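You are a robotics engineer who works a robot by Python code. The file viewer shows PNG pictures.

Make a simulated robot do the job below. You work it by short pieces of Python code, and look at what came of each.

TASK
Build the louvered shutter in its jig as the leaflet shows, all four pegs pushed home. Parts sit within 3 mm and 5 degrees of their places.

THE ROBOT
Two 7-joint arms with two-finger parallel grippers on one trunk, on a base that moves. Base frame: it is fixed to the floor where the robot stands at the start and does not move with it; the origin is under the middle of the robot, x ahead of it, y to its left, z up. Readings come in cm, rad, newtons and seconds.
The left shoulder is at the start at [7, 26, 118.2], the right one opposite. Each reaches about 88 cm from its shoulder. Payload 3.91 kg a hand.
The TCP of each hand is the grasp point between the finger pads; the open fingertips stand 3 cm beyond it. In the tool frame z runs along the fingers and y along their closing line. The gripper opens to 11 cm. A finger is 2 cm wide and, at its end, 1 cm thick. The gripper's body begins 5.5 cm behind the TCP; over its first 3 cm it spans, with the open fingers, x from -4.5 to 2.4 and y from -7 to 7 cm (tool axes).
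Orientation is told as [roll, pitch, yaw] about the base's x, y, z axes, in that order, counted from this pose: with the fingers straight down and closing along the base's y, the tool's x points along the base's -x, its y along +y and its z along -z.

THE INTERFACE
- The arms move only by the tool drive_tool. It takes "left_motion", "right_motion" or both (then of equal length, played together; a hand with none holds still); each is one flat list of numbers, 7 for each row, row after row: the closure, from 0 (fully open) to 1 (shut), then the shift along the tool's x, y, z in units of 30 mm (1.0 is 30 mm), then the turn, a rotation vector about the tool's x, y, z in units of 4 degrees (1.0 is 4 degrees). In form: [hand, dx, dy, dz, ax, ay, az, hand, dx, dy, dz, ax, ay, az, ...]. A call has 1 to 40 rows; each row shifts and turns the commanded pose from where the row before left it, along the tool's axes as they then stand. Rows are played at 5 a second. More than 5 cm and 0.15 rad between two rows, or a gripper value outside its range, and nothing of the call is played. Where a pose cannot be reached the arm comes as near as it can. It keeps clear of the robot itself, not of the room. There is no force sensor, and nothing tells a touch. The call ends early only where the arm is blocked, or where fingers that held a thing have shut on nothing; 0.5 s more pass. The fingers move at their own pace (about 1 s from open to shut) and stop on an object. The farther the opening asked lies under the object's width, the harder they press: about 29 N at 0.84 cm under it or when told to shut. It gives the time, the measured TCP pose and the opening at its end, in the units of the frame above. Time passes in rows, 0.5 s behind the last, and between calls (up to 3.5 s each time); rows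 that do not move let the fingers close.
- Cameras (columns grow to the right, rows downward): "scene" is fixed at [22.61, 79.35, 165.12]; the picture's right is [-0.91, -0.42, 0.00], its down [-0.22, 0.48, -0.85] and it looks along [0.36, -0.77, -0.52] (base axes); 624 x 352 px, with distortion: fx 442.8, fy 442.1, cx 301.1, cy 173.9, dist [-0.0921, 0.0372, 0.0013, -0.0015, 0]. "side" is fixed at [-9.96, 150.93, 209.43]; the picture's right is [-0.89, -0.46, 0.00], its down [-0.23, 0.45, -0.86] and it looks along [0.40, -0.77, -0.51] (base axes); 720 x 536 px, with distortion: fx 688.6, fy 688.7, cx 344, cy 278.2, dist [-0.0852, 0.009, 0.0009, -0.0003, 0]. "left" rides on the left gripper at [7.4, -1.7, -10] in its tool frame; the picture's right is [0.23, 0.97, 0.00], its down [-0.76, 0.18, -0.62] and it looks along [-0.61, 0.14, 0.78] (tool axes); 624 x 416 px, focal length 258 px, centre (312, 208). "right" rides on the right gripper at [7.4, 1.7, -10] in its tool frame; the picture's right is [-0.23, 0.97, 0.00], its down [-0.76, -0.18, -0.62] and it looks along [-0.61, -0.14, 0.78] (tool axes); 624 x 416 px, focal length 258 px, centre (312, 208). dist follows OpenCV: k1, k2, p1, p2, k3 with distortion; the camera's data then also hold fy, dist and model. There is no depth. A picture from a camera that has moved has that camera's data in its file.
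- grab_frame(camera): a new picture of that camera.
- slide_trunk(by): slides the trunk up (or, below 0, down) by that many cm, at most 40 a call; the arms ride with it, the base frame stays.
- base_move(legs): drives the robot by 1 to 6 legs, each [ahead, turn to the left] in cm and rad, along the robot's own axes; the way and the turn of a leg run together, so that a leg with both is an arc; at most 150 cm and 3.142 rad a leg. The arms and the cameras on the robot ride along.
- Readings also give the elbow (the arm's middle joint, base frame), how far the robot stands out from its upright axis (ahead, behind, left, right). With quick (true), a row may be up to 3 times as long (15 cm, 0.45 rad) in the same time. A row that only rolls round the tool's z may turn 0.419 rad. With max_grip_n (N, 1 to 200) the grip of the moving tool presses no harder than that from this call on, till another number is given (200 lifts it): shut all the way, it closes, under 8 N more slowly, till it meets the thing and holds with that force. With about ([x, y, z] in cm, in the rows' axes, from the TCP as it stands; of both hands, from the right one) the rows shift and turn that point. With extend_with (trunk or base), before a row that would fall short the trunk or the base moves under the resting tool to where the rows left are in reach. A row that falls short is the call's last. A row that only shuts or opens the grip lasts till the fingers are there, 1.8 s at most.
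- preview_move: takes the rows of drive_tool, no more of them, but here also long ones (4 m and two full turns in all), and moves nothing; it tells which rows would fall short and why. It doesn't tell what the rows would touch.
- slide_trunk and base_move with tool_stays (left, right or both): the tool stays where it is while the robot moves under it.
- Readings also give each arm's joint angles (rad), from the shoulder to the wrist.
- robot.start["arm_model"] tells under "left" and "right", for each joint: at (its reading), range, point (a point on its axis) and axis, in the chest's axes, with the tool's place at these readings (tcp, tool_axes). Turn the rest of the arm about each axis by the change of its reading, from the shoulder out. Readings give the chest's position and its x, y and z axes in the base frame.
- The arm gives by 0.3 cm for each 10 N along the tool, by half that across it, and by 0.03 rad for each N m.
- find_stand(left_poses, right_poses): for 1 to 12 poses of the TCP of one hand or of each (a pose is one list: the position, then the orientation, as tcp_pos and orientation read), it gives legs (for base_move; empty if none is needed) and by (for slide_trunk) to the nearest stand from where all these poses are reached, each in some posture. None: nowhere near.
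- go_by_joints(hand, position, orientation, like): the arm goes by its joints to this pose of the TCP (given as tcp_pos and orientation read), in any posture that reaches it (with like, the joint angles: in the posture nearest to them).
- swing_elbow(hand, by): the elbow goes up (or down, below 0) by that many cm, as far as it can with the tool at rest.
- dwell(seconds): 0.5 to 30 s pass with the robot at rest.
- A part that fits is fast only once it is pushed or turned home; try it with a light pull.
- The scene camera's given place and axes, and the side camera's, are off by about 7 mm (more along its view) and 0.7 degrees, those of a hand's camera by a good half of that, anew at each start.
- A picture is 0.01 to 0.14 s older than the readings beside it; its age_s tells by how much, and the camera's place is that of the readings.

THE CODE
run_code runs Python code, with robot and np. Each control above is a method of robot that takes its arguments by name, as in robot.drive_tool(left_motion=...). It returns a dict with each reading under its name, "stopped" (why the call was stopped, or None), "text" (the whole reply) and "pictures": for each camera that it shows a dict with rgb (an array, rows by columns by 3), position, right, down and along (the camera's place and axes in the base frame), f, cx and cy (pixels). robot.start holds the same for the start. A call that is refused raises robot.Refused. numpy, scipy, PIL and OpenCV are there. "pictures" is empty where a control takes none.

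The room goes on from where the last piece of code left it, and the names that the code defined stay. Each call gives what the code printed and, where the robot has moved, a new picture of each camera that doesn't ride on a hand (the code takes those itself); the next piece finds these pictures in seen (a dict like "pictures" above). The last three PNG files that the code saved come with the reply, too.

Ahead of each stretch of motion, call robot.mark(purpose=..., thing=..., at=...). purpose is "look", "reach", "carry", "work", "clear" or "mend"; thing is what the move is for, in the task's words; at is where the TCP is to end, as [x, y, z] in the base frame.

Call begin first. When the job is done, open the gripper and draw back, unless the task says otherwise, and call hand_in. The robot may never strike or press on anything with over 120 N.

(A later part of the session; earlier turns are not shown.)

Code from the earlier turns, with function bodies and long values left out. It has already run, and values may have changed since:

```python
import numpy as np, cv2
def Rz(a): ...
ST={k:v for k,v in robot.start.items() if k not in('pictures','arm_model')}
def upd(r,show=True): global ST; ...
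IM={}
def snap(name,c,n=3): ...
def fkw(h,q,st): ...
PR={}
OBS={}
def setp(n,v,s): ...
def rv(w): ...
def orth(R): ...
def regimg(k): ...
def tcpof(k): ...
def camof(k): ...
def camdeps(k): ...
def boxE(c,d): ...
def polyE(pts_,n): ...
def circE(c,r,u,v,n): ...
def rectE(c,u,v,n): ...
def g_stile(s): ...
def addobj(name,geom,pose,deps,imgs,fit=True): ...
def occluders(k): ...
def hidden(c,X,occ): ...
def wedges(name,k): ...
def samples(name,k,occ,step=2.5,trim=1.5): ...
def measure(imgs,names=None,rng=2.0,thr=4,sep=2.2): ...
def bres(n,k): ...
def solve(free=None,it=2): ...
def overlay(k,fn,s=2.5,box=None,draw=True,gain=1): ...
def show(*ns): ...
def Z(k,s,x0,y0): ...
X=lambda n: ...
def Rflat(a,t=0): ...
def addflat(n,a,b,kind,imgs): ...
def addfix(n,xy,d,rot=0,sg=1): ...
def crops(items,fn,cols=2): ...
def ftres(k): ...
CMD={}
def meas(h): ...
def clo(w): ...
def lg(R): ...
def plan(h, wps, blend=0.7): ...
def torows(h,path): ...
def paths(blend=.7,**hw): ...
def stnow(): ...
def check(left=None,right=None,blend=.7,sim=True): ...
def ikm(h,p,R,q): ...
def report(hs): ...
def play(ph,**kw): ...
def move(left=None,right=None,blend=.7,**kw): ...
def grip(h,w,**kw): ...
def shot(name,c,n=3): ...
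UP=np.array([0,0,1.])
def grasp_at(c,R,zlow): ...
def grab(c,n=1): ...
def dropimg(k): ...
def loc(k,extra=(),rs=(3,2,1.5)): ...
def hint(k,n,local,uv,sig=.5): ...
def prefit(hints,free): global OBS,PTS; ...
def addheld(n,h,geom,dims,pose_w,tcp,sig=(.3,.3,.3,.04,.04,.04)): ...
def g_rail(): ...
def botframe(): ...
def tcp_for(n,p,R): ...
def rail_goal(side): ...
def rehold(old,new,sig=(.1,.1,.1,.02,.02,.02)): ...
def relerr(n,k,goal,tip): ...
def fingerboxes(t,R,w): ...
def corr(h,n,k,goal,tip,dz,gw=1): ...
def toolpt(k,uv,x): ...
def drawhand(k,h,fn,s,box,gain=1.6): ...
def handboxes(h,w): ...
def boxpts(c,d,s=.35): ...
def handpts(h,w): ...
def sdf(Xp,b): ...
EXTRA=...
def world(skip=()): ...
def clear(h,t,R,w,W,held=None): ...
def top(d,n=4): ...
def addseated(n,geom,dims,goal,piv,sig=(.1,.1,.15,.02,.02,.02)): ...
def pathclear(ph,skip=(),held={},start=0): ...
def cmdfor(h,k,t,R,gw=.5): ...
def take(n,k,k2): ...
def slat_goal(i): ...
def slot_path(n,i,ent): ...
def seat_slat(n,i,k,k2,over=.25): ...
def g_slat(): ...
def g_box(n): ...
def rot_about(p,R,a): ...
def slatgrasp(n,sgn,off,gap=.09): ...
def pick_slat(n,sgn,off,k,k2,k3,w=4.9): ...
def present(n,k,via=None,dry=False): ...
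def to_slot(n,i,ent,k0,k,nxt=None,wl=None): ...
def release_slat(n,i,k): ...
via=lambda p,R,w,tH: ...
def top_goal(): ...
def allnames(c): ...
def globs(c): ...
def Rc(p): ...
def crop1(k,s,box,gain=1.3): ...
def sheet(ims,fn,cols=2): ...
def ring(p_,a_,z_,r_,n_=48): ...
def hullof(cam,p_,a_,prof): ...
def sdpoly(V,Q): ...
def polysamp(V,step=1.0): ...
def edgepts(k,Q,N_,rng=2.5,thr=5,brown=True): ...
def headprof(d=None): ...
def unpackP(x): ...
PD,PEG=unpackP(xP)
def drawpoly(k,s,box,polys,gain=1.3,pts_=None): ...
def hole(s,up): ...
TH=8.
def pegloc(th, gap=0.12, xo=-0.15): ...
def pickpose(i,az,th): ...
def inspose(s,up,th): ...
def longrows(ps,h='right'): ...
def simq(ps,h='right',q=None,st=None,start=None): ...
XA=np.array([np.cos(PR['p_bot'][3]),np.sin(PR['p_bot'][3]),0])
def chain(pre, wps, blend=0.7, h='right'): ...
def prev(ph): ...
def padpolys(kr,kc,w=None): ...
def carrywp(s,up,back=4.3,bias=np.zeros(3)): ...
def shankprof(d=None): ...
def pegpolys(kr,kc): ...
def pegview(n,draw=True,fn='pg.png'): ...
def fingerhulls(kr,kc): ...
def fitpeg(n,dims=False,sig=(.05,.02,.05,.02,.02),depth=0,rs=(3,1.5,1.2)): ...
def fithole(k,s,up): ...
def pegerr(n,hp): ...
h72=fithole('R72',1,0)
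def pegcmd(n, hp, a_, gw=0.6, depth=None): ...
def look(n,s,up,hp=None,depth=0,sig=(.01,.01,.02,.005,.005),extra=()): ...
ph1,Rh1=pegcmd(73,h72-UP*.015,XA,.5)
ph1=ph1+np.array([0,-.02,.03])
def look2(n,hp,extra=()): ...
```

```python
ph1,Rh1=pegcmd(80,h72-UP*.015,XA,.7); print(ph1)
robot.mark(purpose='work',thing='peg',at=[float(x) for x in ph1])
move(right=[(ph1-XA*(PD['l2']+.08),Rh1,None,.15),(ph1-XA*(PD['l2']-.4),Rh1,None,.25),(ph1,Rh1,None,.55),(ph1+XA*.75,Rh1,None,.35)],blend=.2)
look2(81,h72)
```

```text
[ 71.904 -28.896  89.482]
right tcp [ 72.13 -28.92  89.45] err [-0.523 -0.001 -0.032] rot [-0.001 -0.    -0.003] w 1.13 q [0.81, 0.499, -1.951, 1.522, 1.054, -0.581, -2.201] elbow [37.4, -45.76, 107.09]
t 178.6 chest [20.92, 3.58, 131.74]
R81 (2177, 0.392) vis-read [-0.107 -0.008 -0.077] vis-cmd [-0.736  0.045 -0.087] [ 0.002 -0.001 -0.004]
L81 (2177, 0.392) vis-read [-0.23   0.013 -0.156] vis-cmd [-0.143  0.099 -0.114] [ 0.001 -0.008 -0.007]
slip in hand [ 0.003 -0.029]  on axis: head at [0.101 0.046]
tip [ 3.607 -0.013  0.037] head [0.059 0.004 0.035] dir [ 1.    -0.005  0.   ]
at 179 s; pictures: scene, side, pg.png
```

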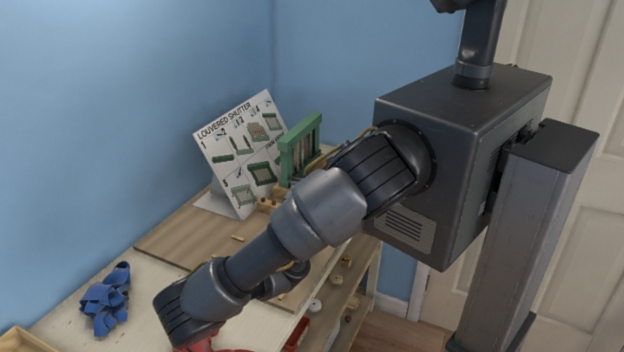

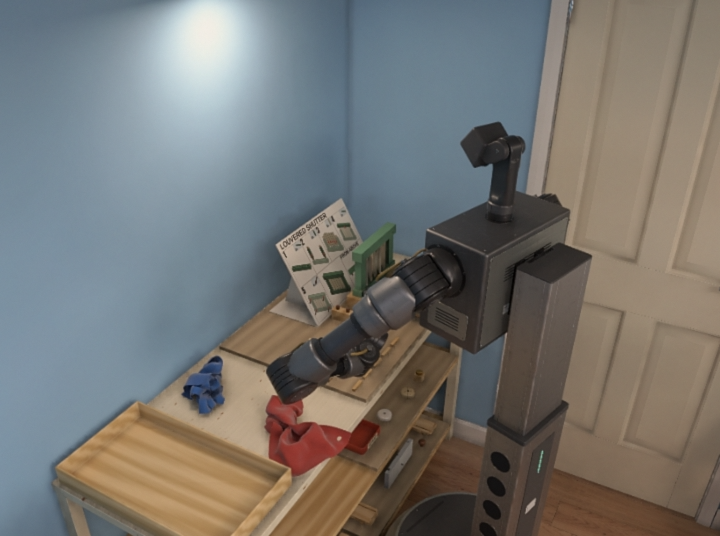

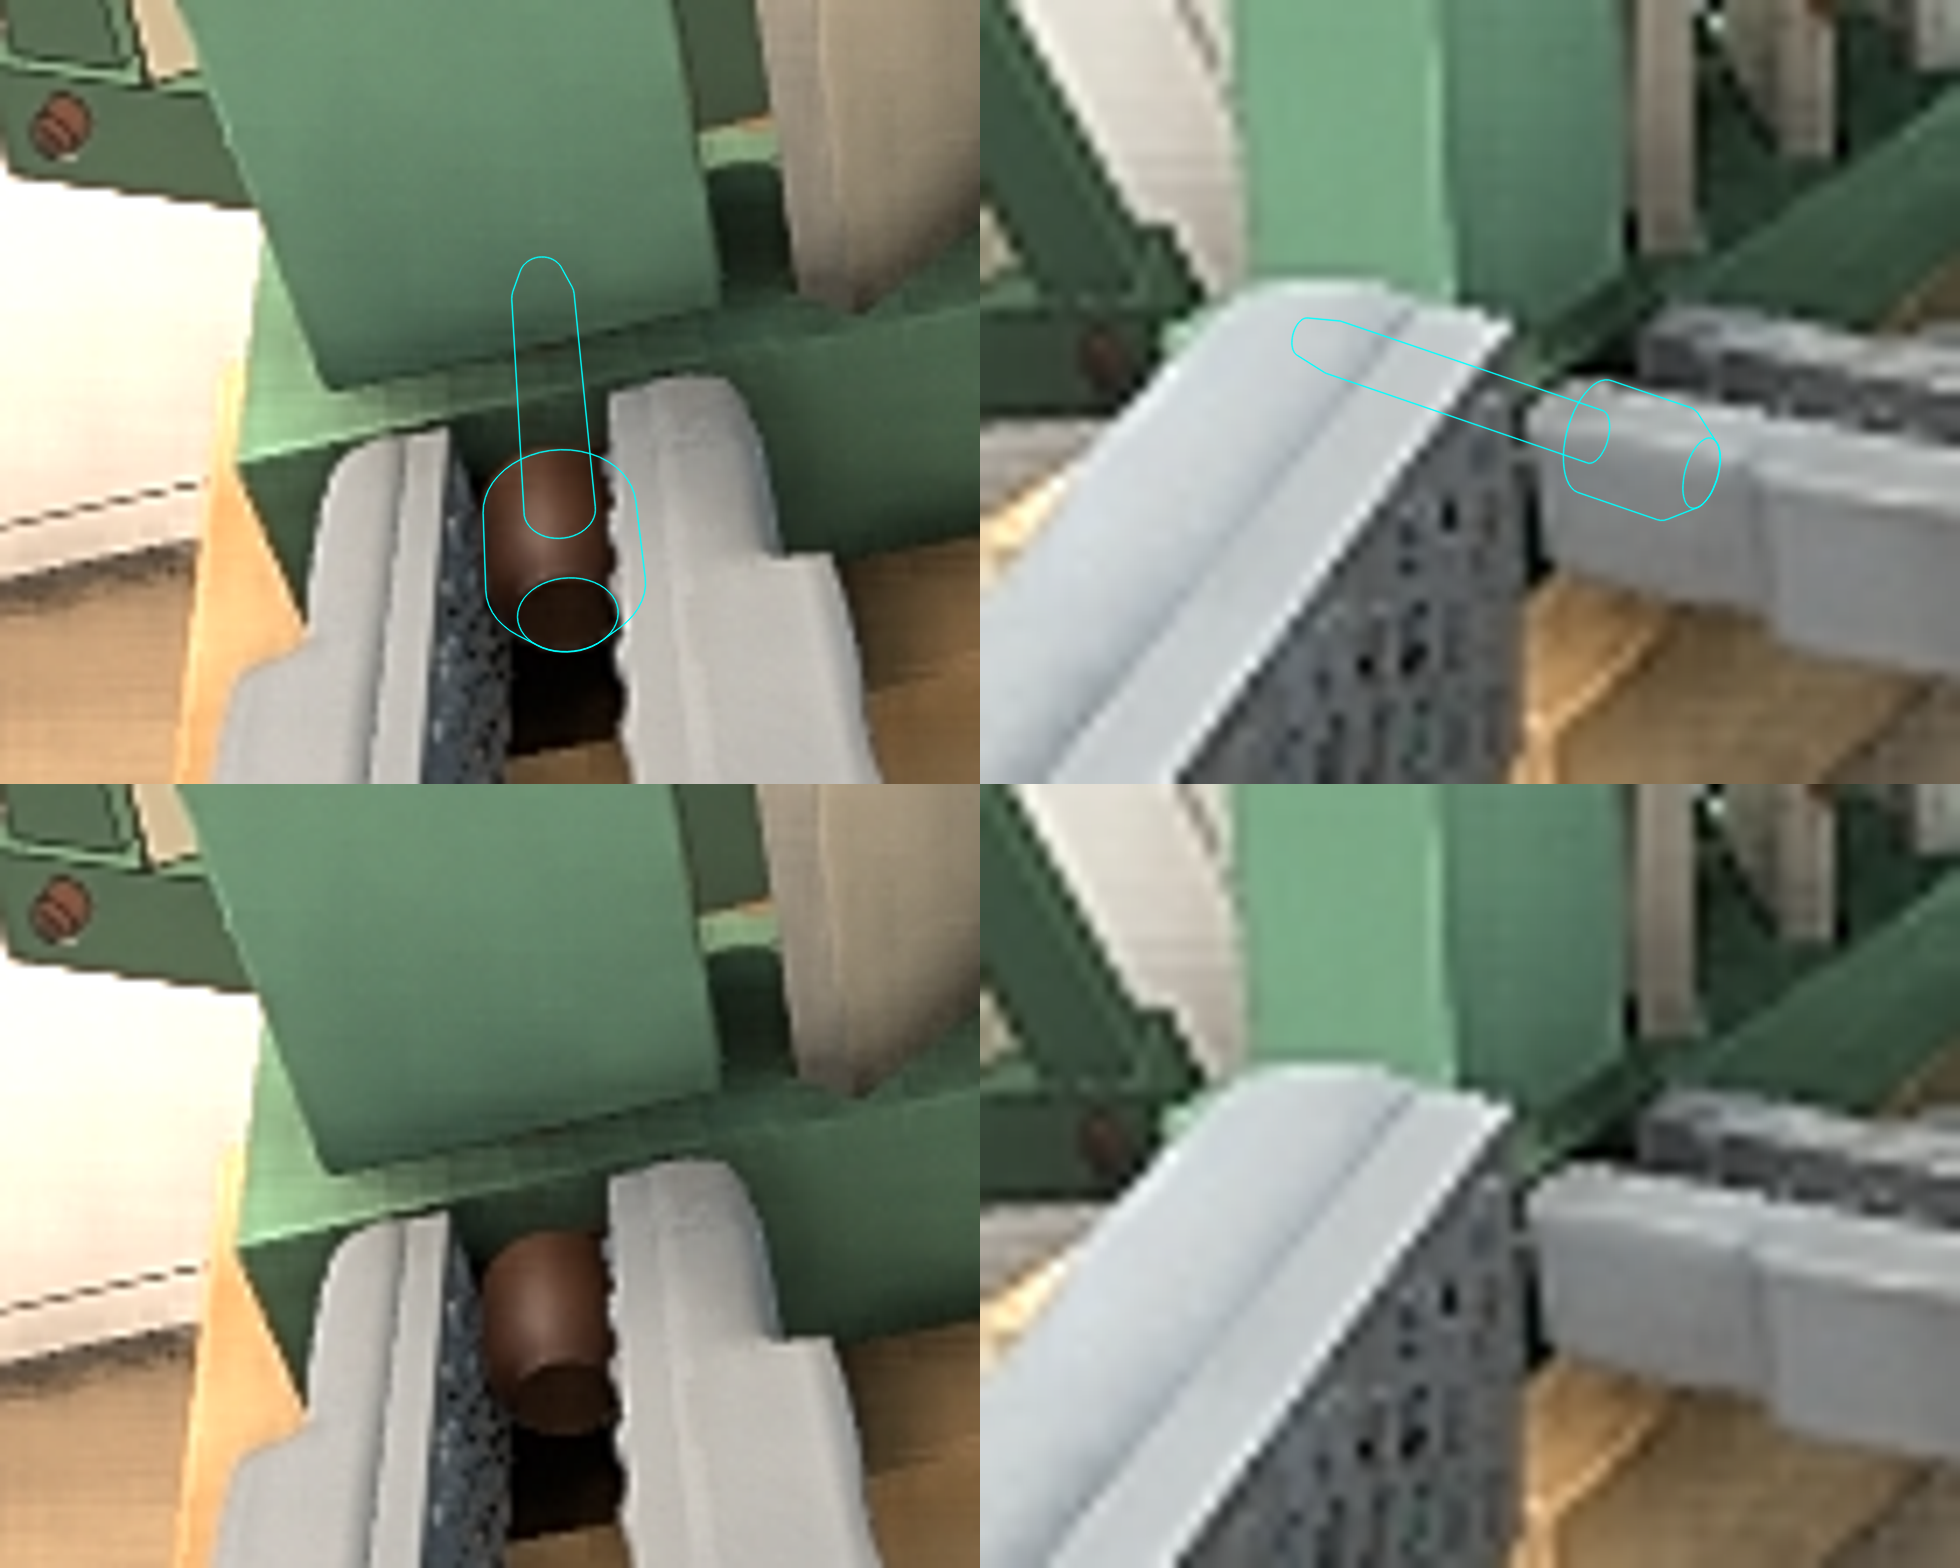

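```python
robot.mark(purpose='work',thing='peg',at=[float(x) for x in ph1])
move(right=[(ph1-XA*.01,Rh1,None,.35)],blend=.3)
look2(82,h72)
def refit(ks,names_):
    # poses of the parts from these pictures alone (the model is left as it was)
    keep={k:v.copy() for k,v in PR.items()}; allobs=dict(OBS)
    try:
        for rg in (3,2,1.5):
            measure(ks,rng=rg)
            for q in list(OBS):
                if q[1] not in ks: del OBS[q]
            s_=solve(['n_'+k for k in ks]+names_)
        print(ks,s_); out={n_:PR[n_].copy() for n_ in names_}
        for n_ in names_: print('  ',n_,PR[n_])
    finally:
        for k,v in keep.items(): PR[k]=v
        OBS.clear(); OBS.update(allobs)
    return out
for n_ in (72,80,82): refit(['R%d'%n_,'L%d'%n_],['p_bot','p_rL','p_rR','p_T','p_S2','p_S1'])
crops([('R82',1.5,(0,0,624,416),True,1.2),('L82',7,(170,0,310,160),True,1.2)],'a.png',2)
```

```text
right tcp [ 71.99 -28.9   89.3 ] err [ 0.096 -0.004 -0.182] rot [-0.001 -0.001 -0.005] w 1.13 q [0.803, 0.501, -1.951, 1.525, 1.066, -0.578, -2.213] elbow [36.95, -45.82, 107.02]
t 179.6 chest [21.05, 3.47, 131.63]
R82 (2256, 0.261) vis-read [-0.094 -0.026  0.044] vis-cmd [ 0.02   0.029 -0.153] [ 0.    -0.003 -0.004]
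L82 (2256, 0.261) vis-read [-0.107  0.063  0.018] vis-cmd [ 0.123  0.102 -0.099] [-0.001 -0.001 -0.003]
slip in hand [ 0.002 -0.015]  on axis: head at [0.031 0.028]
tip [ 3.604 -0.002 -0.013] head [ 0.057  0.013 -0.023] dir [ 1.    -0.004  0.003]
['R72', 'L72'] (2530, 0.25)
   p_bot [ 76.453 -39.526  89.821  -0.038]
   p_rL [-0.034  0.013  0.077  0.001  0.002  0.005]
   p_rR [ 0.091 -0.032 -0.     0.005  0.002  0.001]
   p_T [ 0.019 -0.021  0.01  -0.001 -0.     0.005]
   p_S2 [ 0.003  0.006 -0.     0.     0.001  0.004]
   p_S1 [ 0.005  0.004  0.     0.001 -0.001  0.005]
['R80', 'L80'] (2507, 0.249)
   p_bot [ 76.46  -39.527  89.837  -0.039]
   p_rL [ 0.005  0.003  0.059  0.001 -0.002  0.007]
   p_rR [ 0.081 -0.025  0.003  0.003  0.001  0.001]
   p_T [ 0.029 -0.035  0.019 -0.001 -0.002  0.004]
   p_S2 [ 0.001  0.006  0.     0.001 -0.01   0.013]
   p_S1 [ 0.005  0.006  0.     0.002 -0.003  0.008]
['R82', 'L82'] (2272, 0.24)
   p_bot [ 76.514 -39.534  89.822  -0.04 ]
   p_rL [-0.023  0.017  0.061  0.002 -0.002  0.01 ]
   p_rR [ 0.081  0.028  0.013 -0.001 -0.002  0.003]
   p_T [ 0.023 -0.024 -0.007 -0.001 -0.003  0.006]
   p_S2 [-0.003  0.009 -0.     0.001 -0.011  0.009]
   p_S1 [-0.002 -0.002 -0.    -0.    -0.006  0.007]
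at 180 s; pictures: scene, side, pg.png, a.png
```

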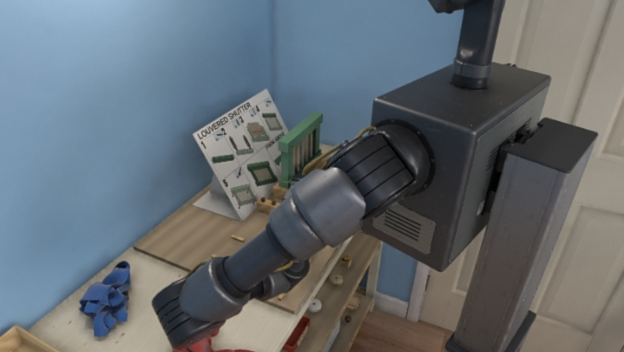

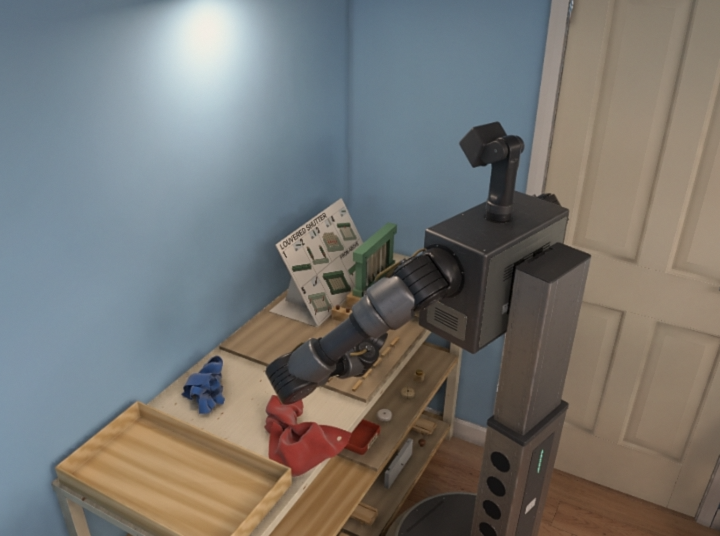

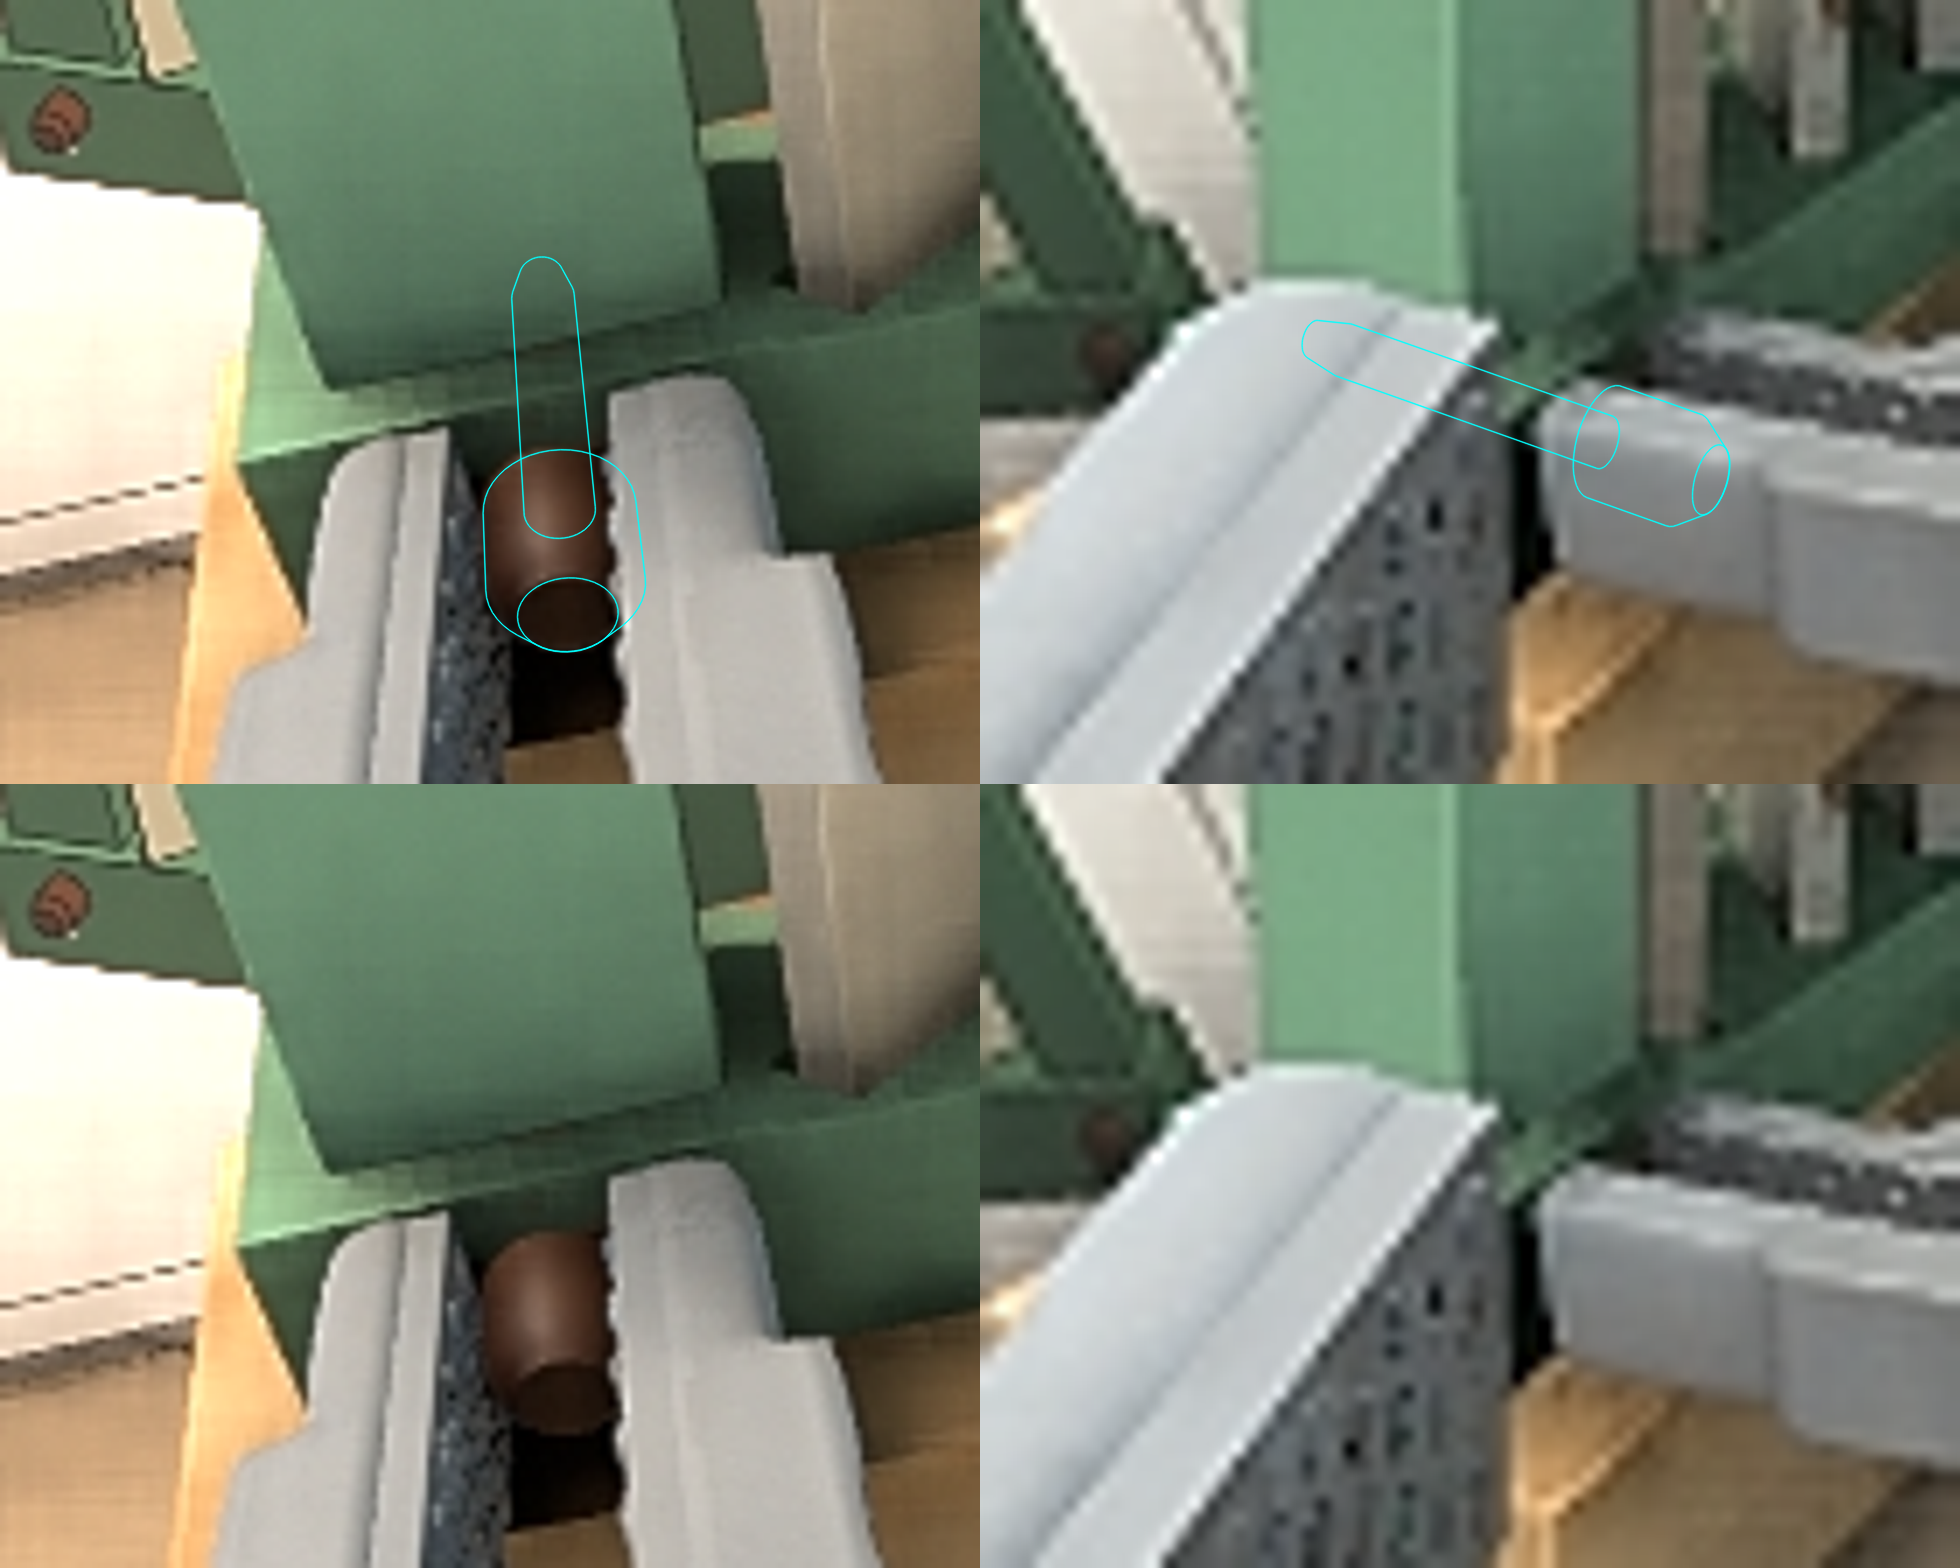

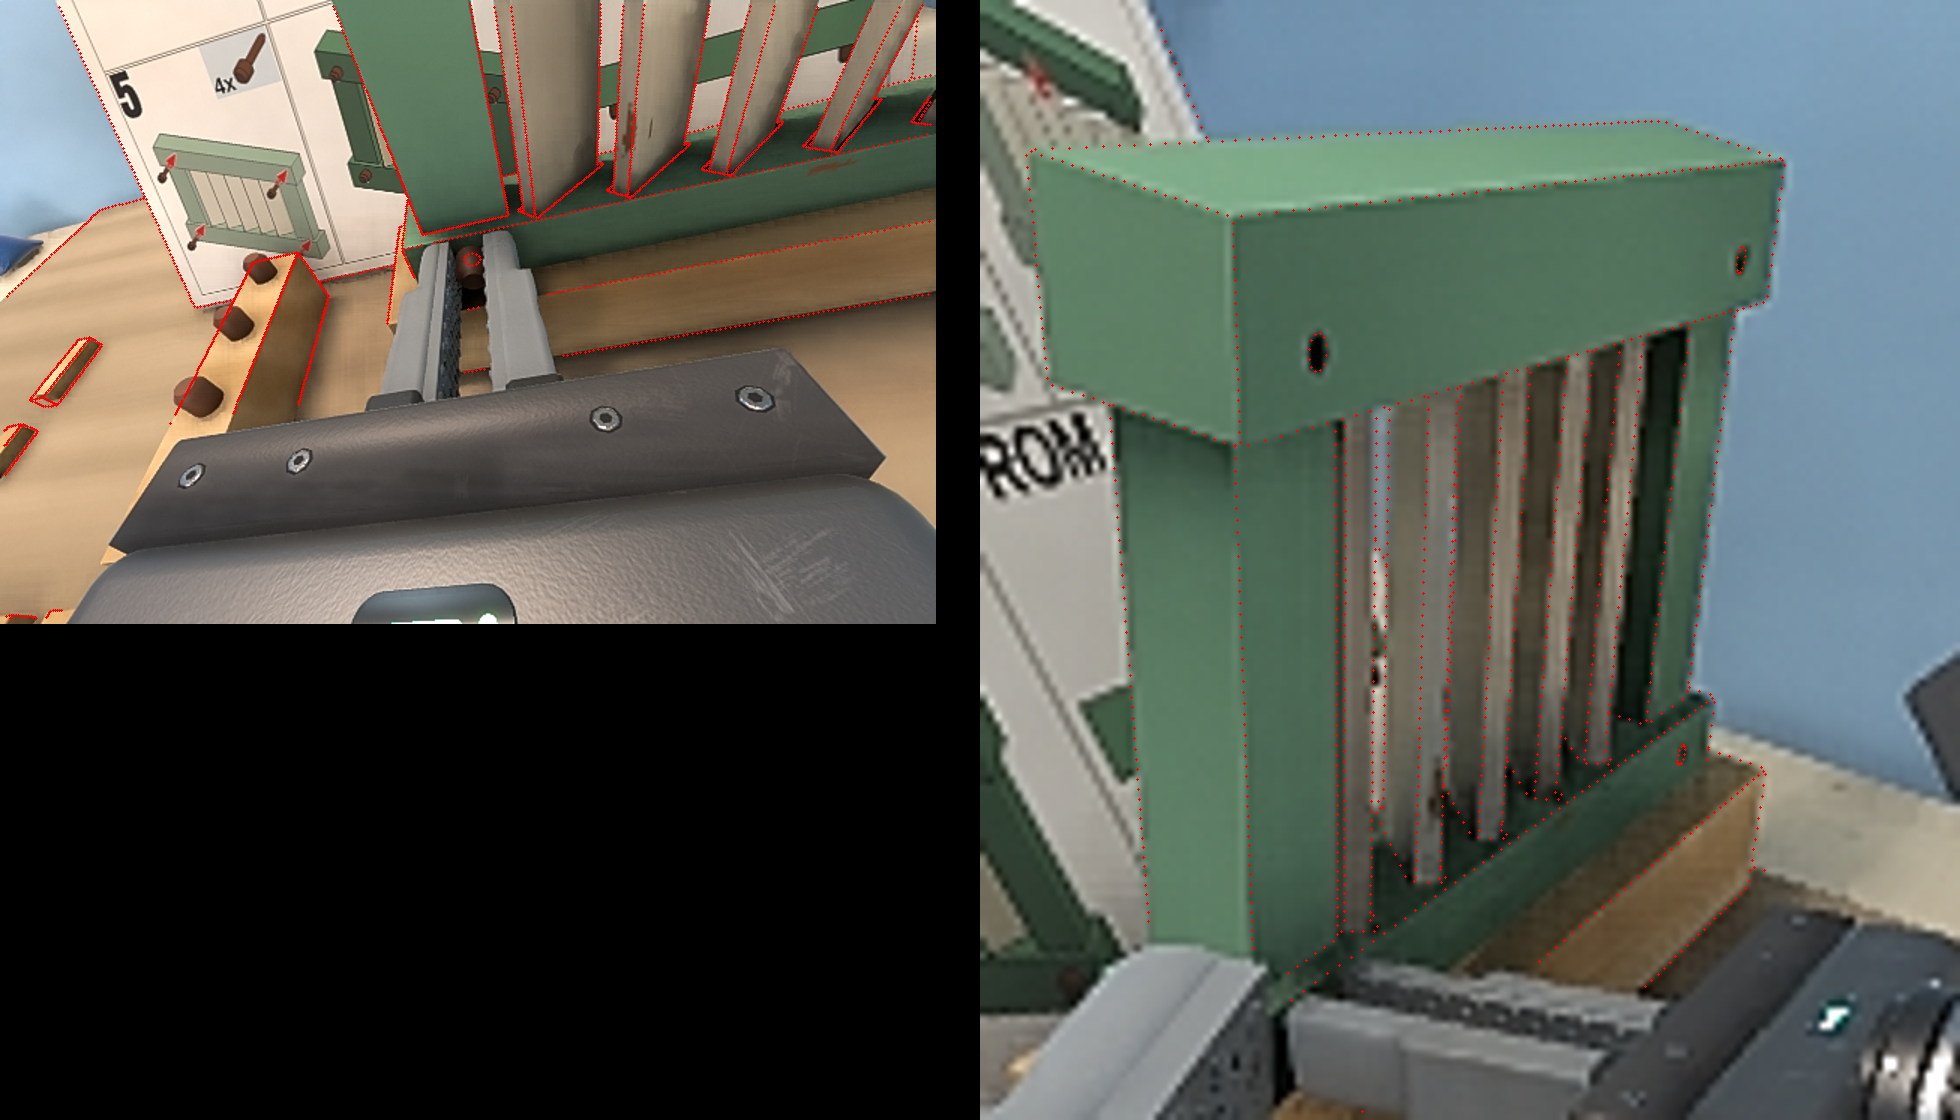

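```python
robot.mark(purpose='work',thing='peg',at=[float(x) for x in ph1])
play({'right':[(ph1-XA*.10,Rh1,1.0)]})
look2(83,h72)
def shiftpx(k1,k2,box=(255,140,380,215)):
    # shift of the stile's outline next to the fingers between two right-camera pictures
    o_=[]
    for bx in ((262,152,281,172),(330,128,352,150)):
        a_=cv2.cvtColor(IM[k1]['img'],cv2.COLOR_RGB2GRAY); b_=cv2.cvtColor(IM[k2]['img'],cv2.COLOR_RGB2GRAY)
        W_=np.array([[1,0,bx[0]],[0,1,bx[1]]],np.float32)
        try: _,W_=cv2.findTransformECC(a_[bx[1]:bx[3],bx[0]:bx[2]],b_,W_,cv2.MOTION_TRANSLATION,(3,100,1e-5),None,1); o_.append((W_[:,2]-bx[:2]).round(2))
        except Exception as e: o_.append(None)
    return o_
for k in ('R75','R76','R77','R78','R79','R82','R83'): print(k,shiftpx('R81',k))
```

```text
right tcp [ 71.96 -28.86  89.31] err [ 0.156  0.033 -0.172] rot [-0.001 -0.001 -0.005] w 1.13 q [0.801, 0.501, -1.951, 1.525, 1.07, -0.576, -2.213] elbow [36.8, -45.7, 106.61]
t 180.0 chest [21.07, 3.49, 131.64]
R83 (2267, 0.269) vis-read [-0.066  0.004 -0.006] vis-cmd [ 0.051  0.041 -0.178] [ 0.001 -0.004 -0.003]
L83 (2267, 0.269) vis-read [-0.103  0.066  0.024] vis-cmd [ 0.137  0.107 -0.096] [-0.001 -0.001 -0.003]
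slip in hand [ 0.001 -0.018]  on axis: head at [-0.056  0.041]
tip [ 3.545  0.015 -0.034] head [-0.002  0.027 -0.046] dir [ 1.    -0.004  0.003]
R75 [array([-0.61, -0.96]), array([-0.79, -0.71])]
R76 [array([-0.65, -0.37]), array([-0.7 , -0.59])]
R77 [array([-0.24, -2.59]), array([-0.86, -2.33])]
R78 [array([-0.32, -0.78]), array([-0.1 , -0.77])]
R79 [array([ 0.13, -3.07]), array([-0.7 , -2.94])]
R82 [array([-0.  , -0.11]), array([ 0.04, -0.39])]
R83 [array([ 0.22, -1.02]), array([ 0.1 , -1.23])]
at 180 s; pictures: scene, side, pg.png
```

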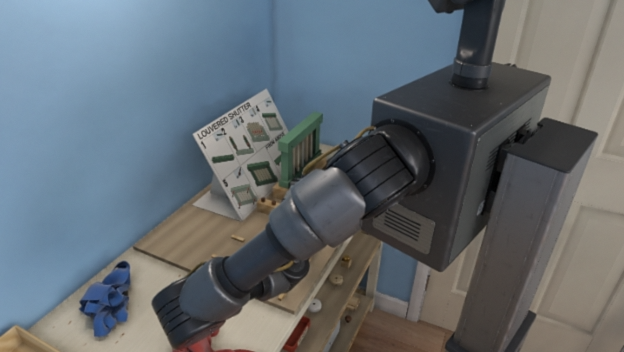

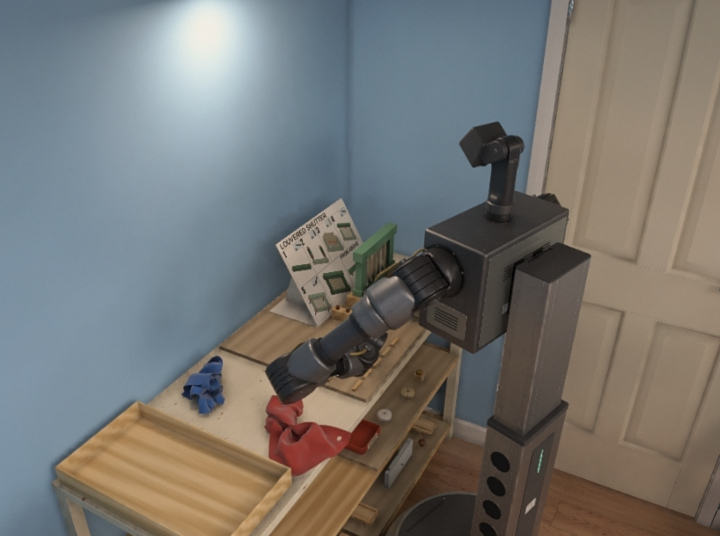

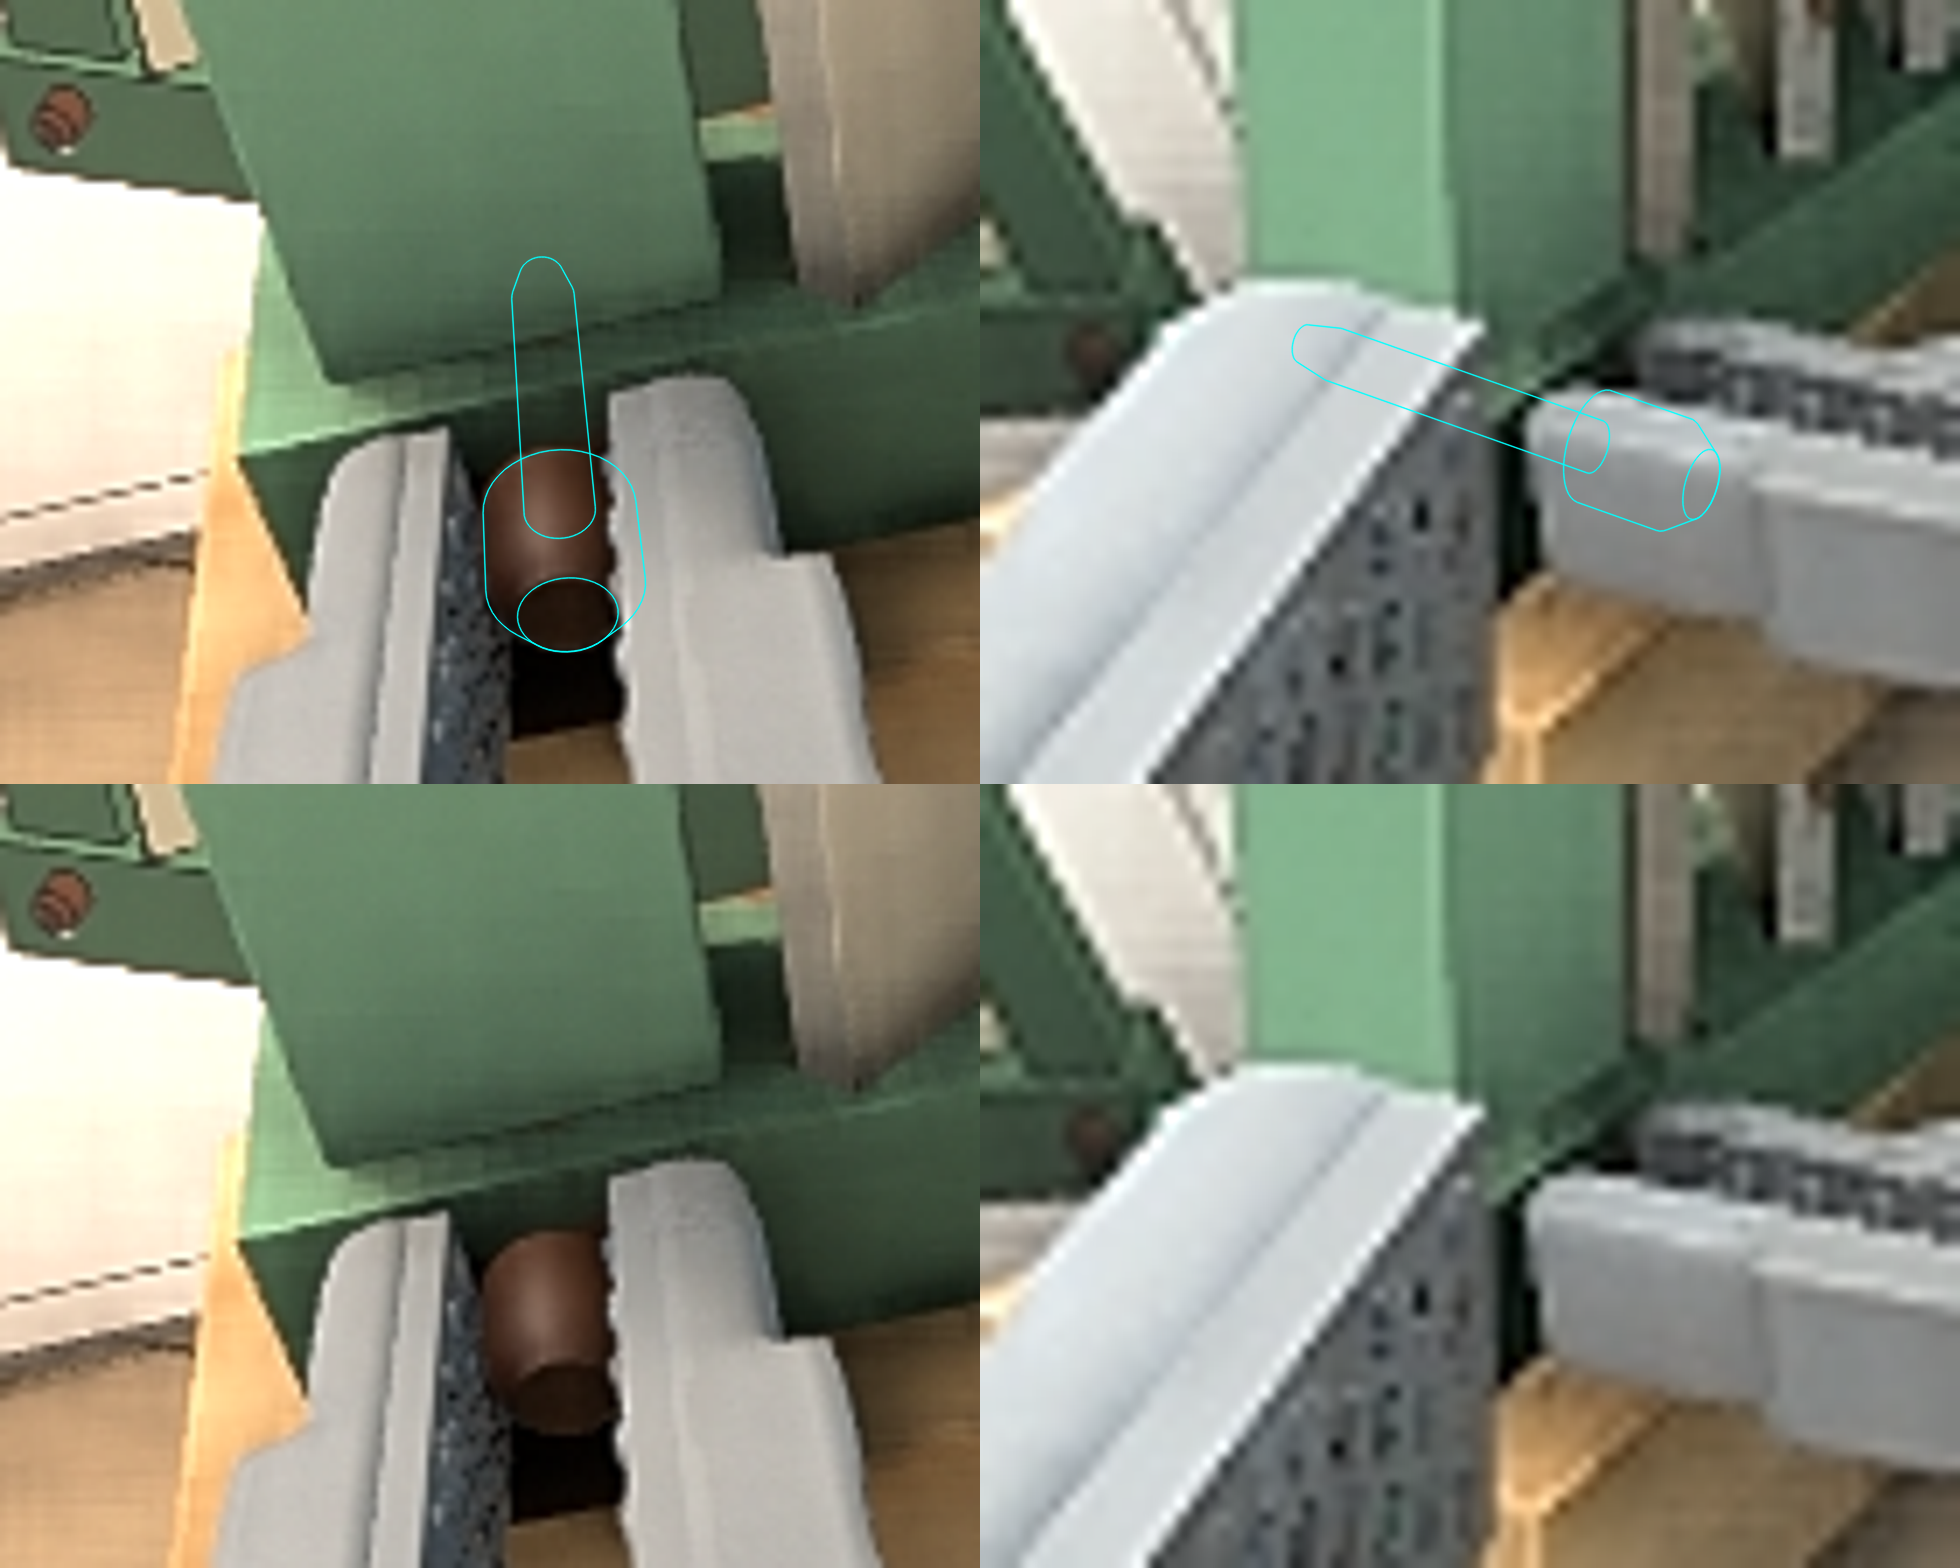

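```python
look2(84,h72)
print(shiftpx('R81','R84'), ST['time'])
```

```text
R84 (2279, 0.267) vis-read [-0.065  0.004 -0.005] vis-cmd [ 0.051  0.041 -0.178] [ 0.001 -0.004 -0.003]
L84 (2279, 0.267) vis-read [-0.103  0.064  0.026] vis-cmd [ 0.137  0.106 -0.093] [-0.001 -0.001 -0.003]
slip in hand [ 0.002 -0.019]  on axis: head at [-0.054  0.041]
tip [ 3.546  0.015 -0.033] head [-0.002  0.027 -0.045] dir [ 1.    -0.004  0.003]
[array([ 0.22, -1.02]), array([ 0.12, -1.22])] 180.0
at 180 s; pictures: pg.png
```

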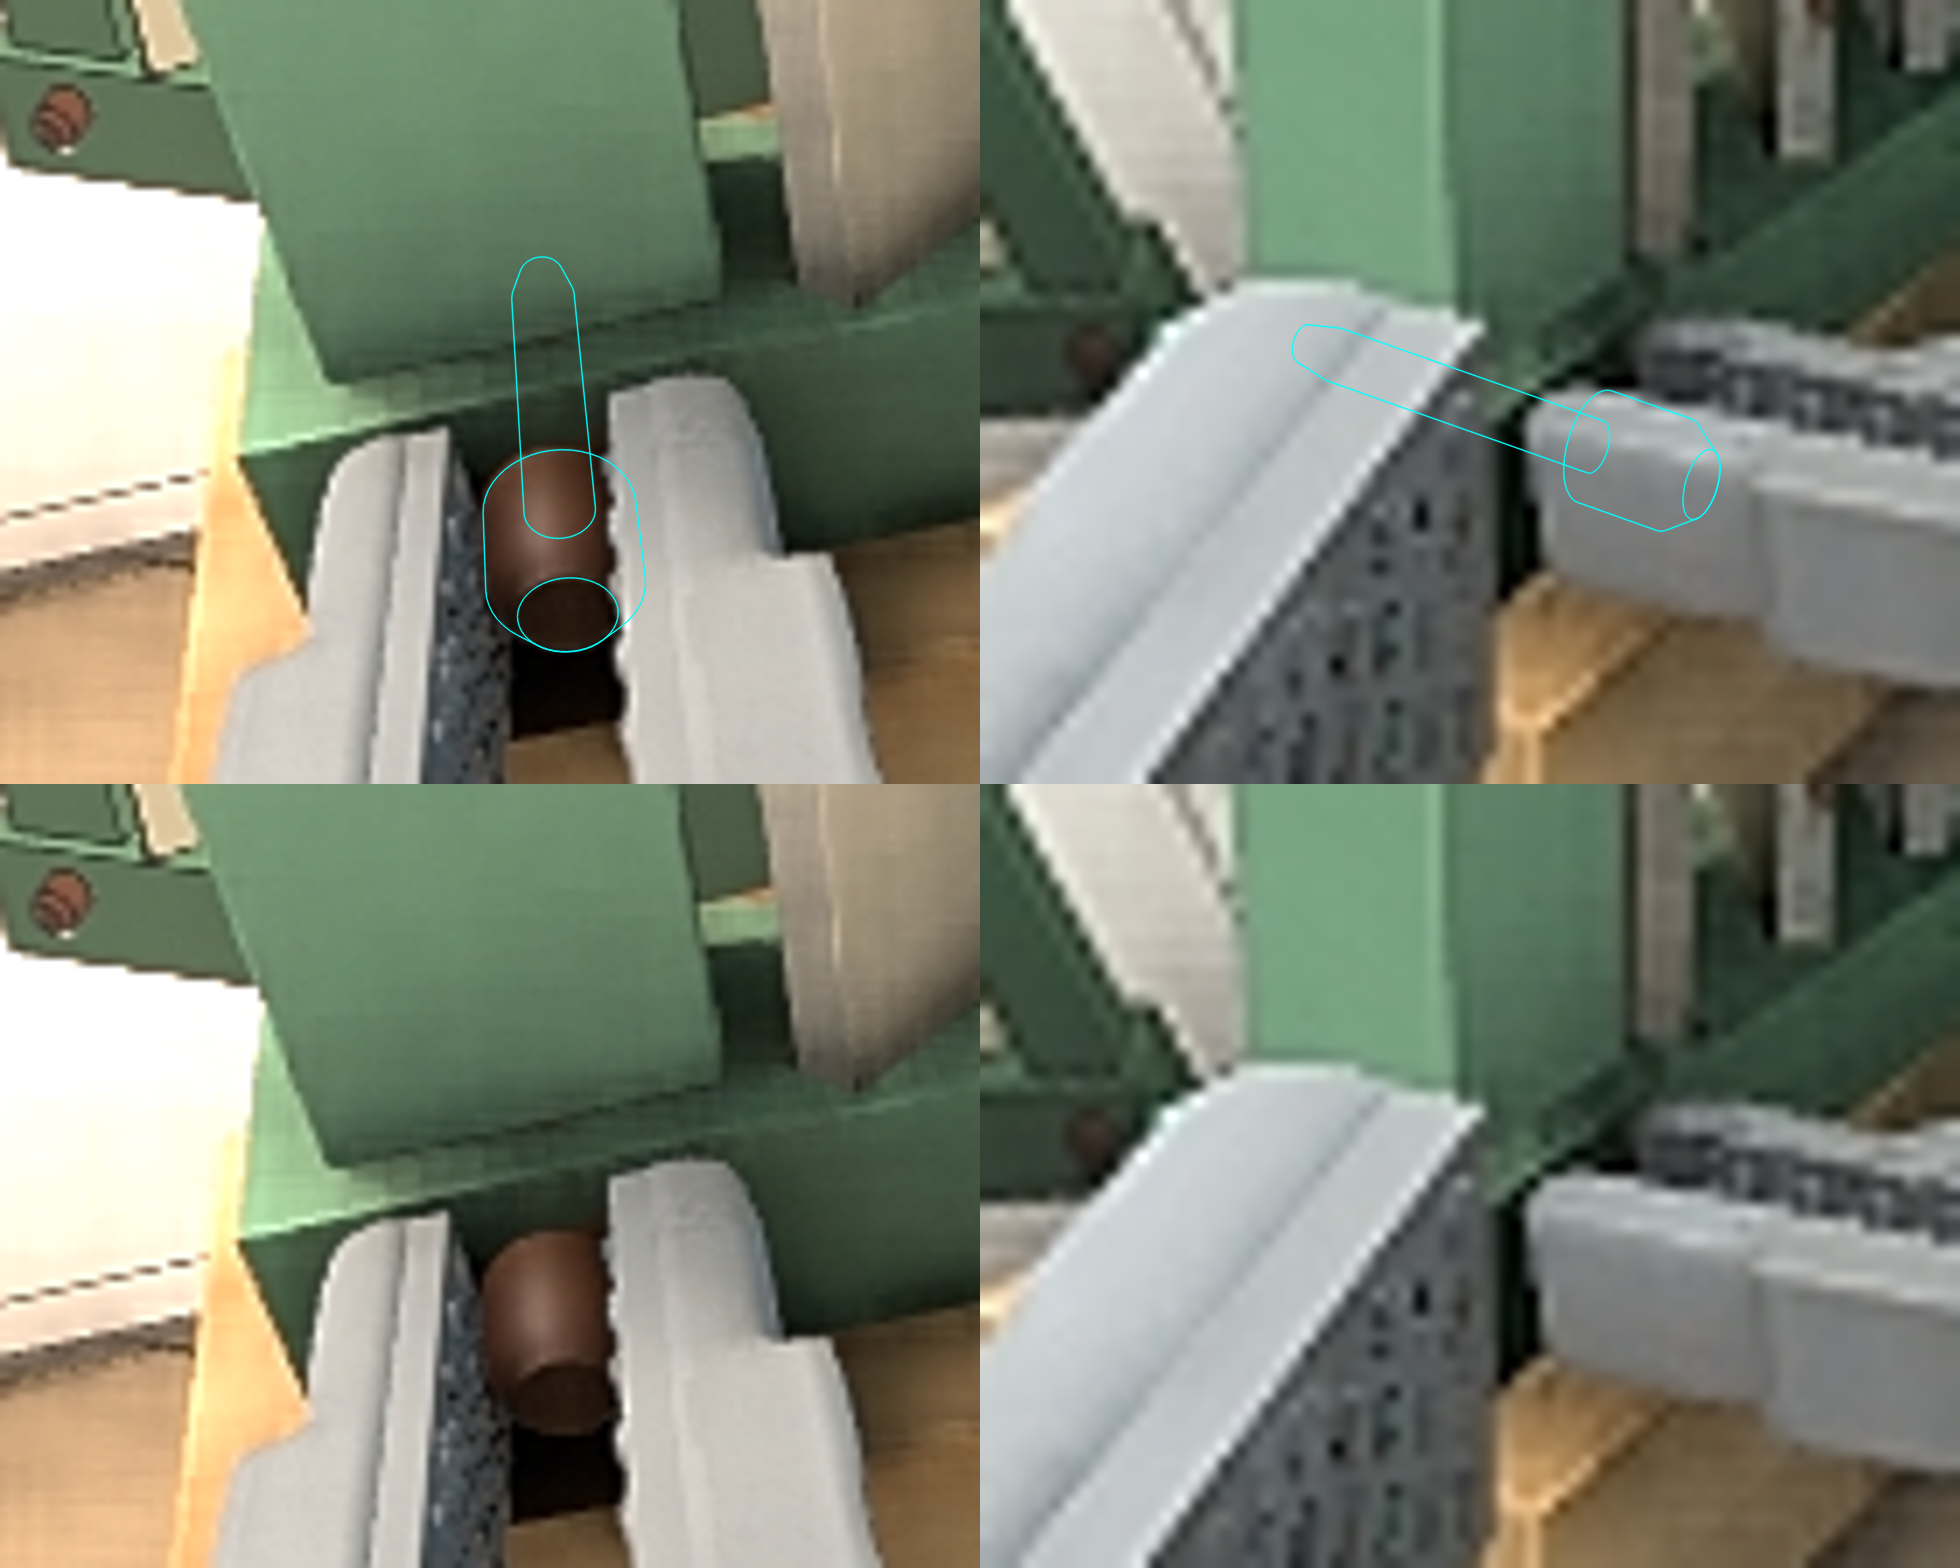

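```python
robot.mark(purpose='work',thing='peg',at=[float(x) for x in ph1])
play({'right':[(ph1+XA*.25,Rh1,1.0),(ph1+XA*.55,Rh1,1.0),(ph1+XA*.55,Rh1,1.0),(ph1+XA*.15,Rh1,1.0)]})
robot.mark(purpose='clear',thing='peg',at=[float(x) for x in ph1])
grip('right',2.9)
HP={1:h72}
EXTRA['pin1']=[(h72-XA*.65,botframe()[1],np.array([1.3,1.3,1.3]))]
def fetchwp(i,az,th=None):
    p_,R_=CMD['right']; t_,Rp=pickpose(i,az,th or TH); w_=lg(Rp@R_.T)
    pm=(t_+UP*5)*.45+(p_-XA*4)*.55; pm[2]=max(pm[2],94.5); pm[0]=min(pm[0],68.5)
    return [(p_-XA*2.2+UP*.15,R_,None,1.8),(pm,rv(w_*.5)@R_,None,4),(t_+UP*3,Rp,None,3.5),(t_+UP*.6,Rp,None,1.5)]
wp=fetchwp(2,-5); ph=paths(right=wp)
for a in ph['right']: print(a[0],a[0]+a[1][:,2]*3)
c_=pathclear(ph,start=2); prev(ph)
```

```text
right tcp [ 71.97 -28.93  89.36] err [-0.084 -0.029 -0.122] rot [-0.002 -0.002 -0.002] w 1.13 q [0.803, 0.503, -1.95, 1.524, 1.059, -0.574, -2.208] elbow [36.99, -45.86, 106.95]
t 181.3 chest [21.01, 3.51, 131.63]
right tcp [ 71.96 -28.95  89.37] err [-0.094 -0.049 -0.112] rot [-0.001 -0.    -0.001] w 2.93 q [0.803, 0.503, -1.948, 1.525, 1.059, -0.572, -2.208] elbow [36.99, -45.86, 106.95]
t 182.0 chest [21.03, 3.52, 131.64]
[ 71.938 -28.897  89.49 ] [ 74.894 -29.005  88.994]
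[ 71.231 -28.854  89.558] [ 74.186 -28.963  89.052]
[ 70.14  -28.564  89.872] [ 73.073 -28.674  89.252]
[ 69.632 -27.923  90.493] [ 72.493 -28.035  89.598]
[ 69.409 -27.139  91.235] [ 72.145 -27.253  90.011]
[ 69.2   -26.349  91.983] [ 71.772 -26.46   90.443]
[ 68.992 -25.558  92.732] [ 71.364 -25.665  90.898]
[ 68.776 -24.725  93.516] [ 70.901 -24.824  91.4  ]
[ 68.689 -23.91   94.128] [ 70.549 -23.999  91.776]
[ 68.981 -23.021  94.316] [ 70.549 -23.097  91.76 ]
[ 69.565 -22.074  94.178] [ 70.819 -22.135  91.453]
[ 70.228 -21.068  93.977] [ 71.134 -21.11   91.117]
[ 70.858 -20.112  93.786] [ 71.419 -20.135  90.839]
[ 71.488 -19.156  93.595] [ 71.697 -19.159  90.602]
[ 72.09  -18.242  93.349] [ 71.959 -18.224  90.352]
[ 72.489 -17.637  92.707] [ 72.134 -17.605  89.728]
[ 72.596 -17.475  91.589] [ 72.181 -17.439  88.618]
[ 72.598 -17.471  90.96 ] [ 72.182 -17.434  87.989]
[ 72.598 -17.471  90.859] [ 72.182 -17.434  87.888]
right clear [('hold', (0.74, 18)), ('peg2', (0.75, 18)), ('pin1', (0.91, 2)), ('jig', (0.95, 2)), ('T', (1.66, 11))]
hands apart [15.2 15.2 14.7 13.7 12.8 11.9 11.1 10.3 10.3 10.2  9.2  8.4  7.9  7.9  8.4  8.8  9.   9.1  9.1]
every row is in reach
at 182 s; pictures: scene, side
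```

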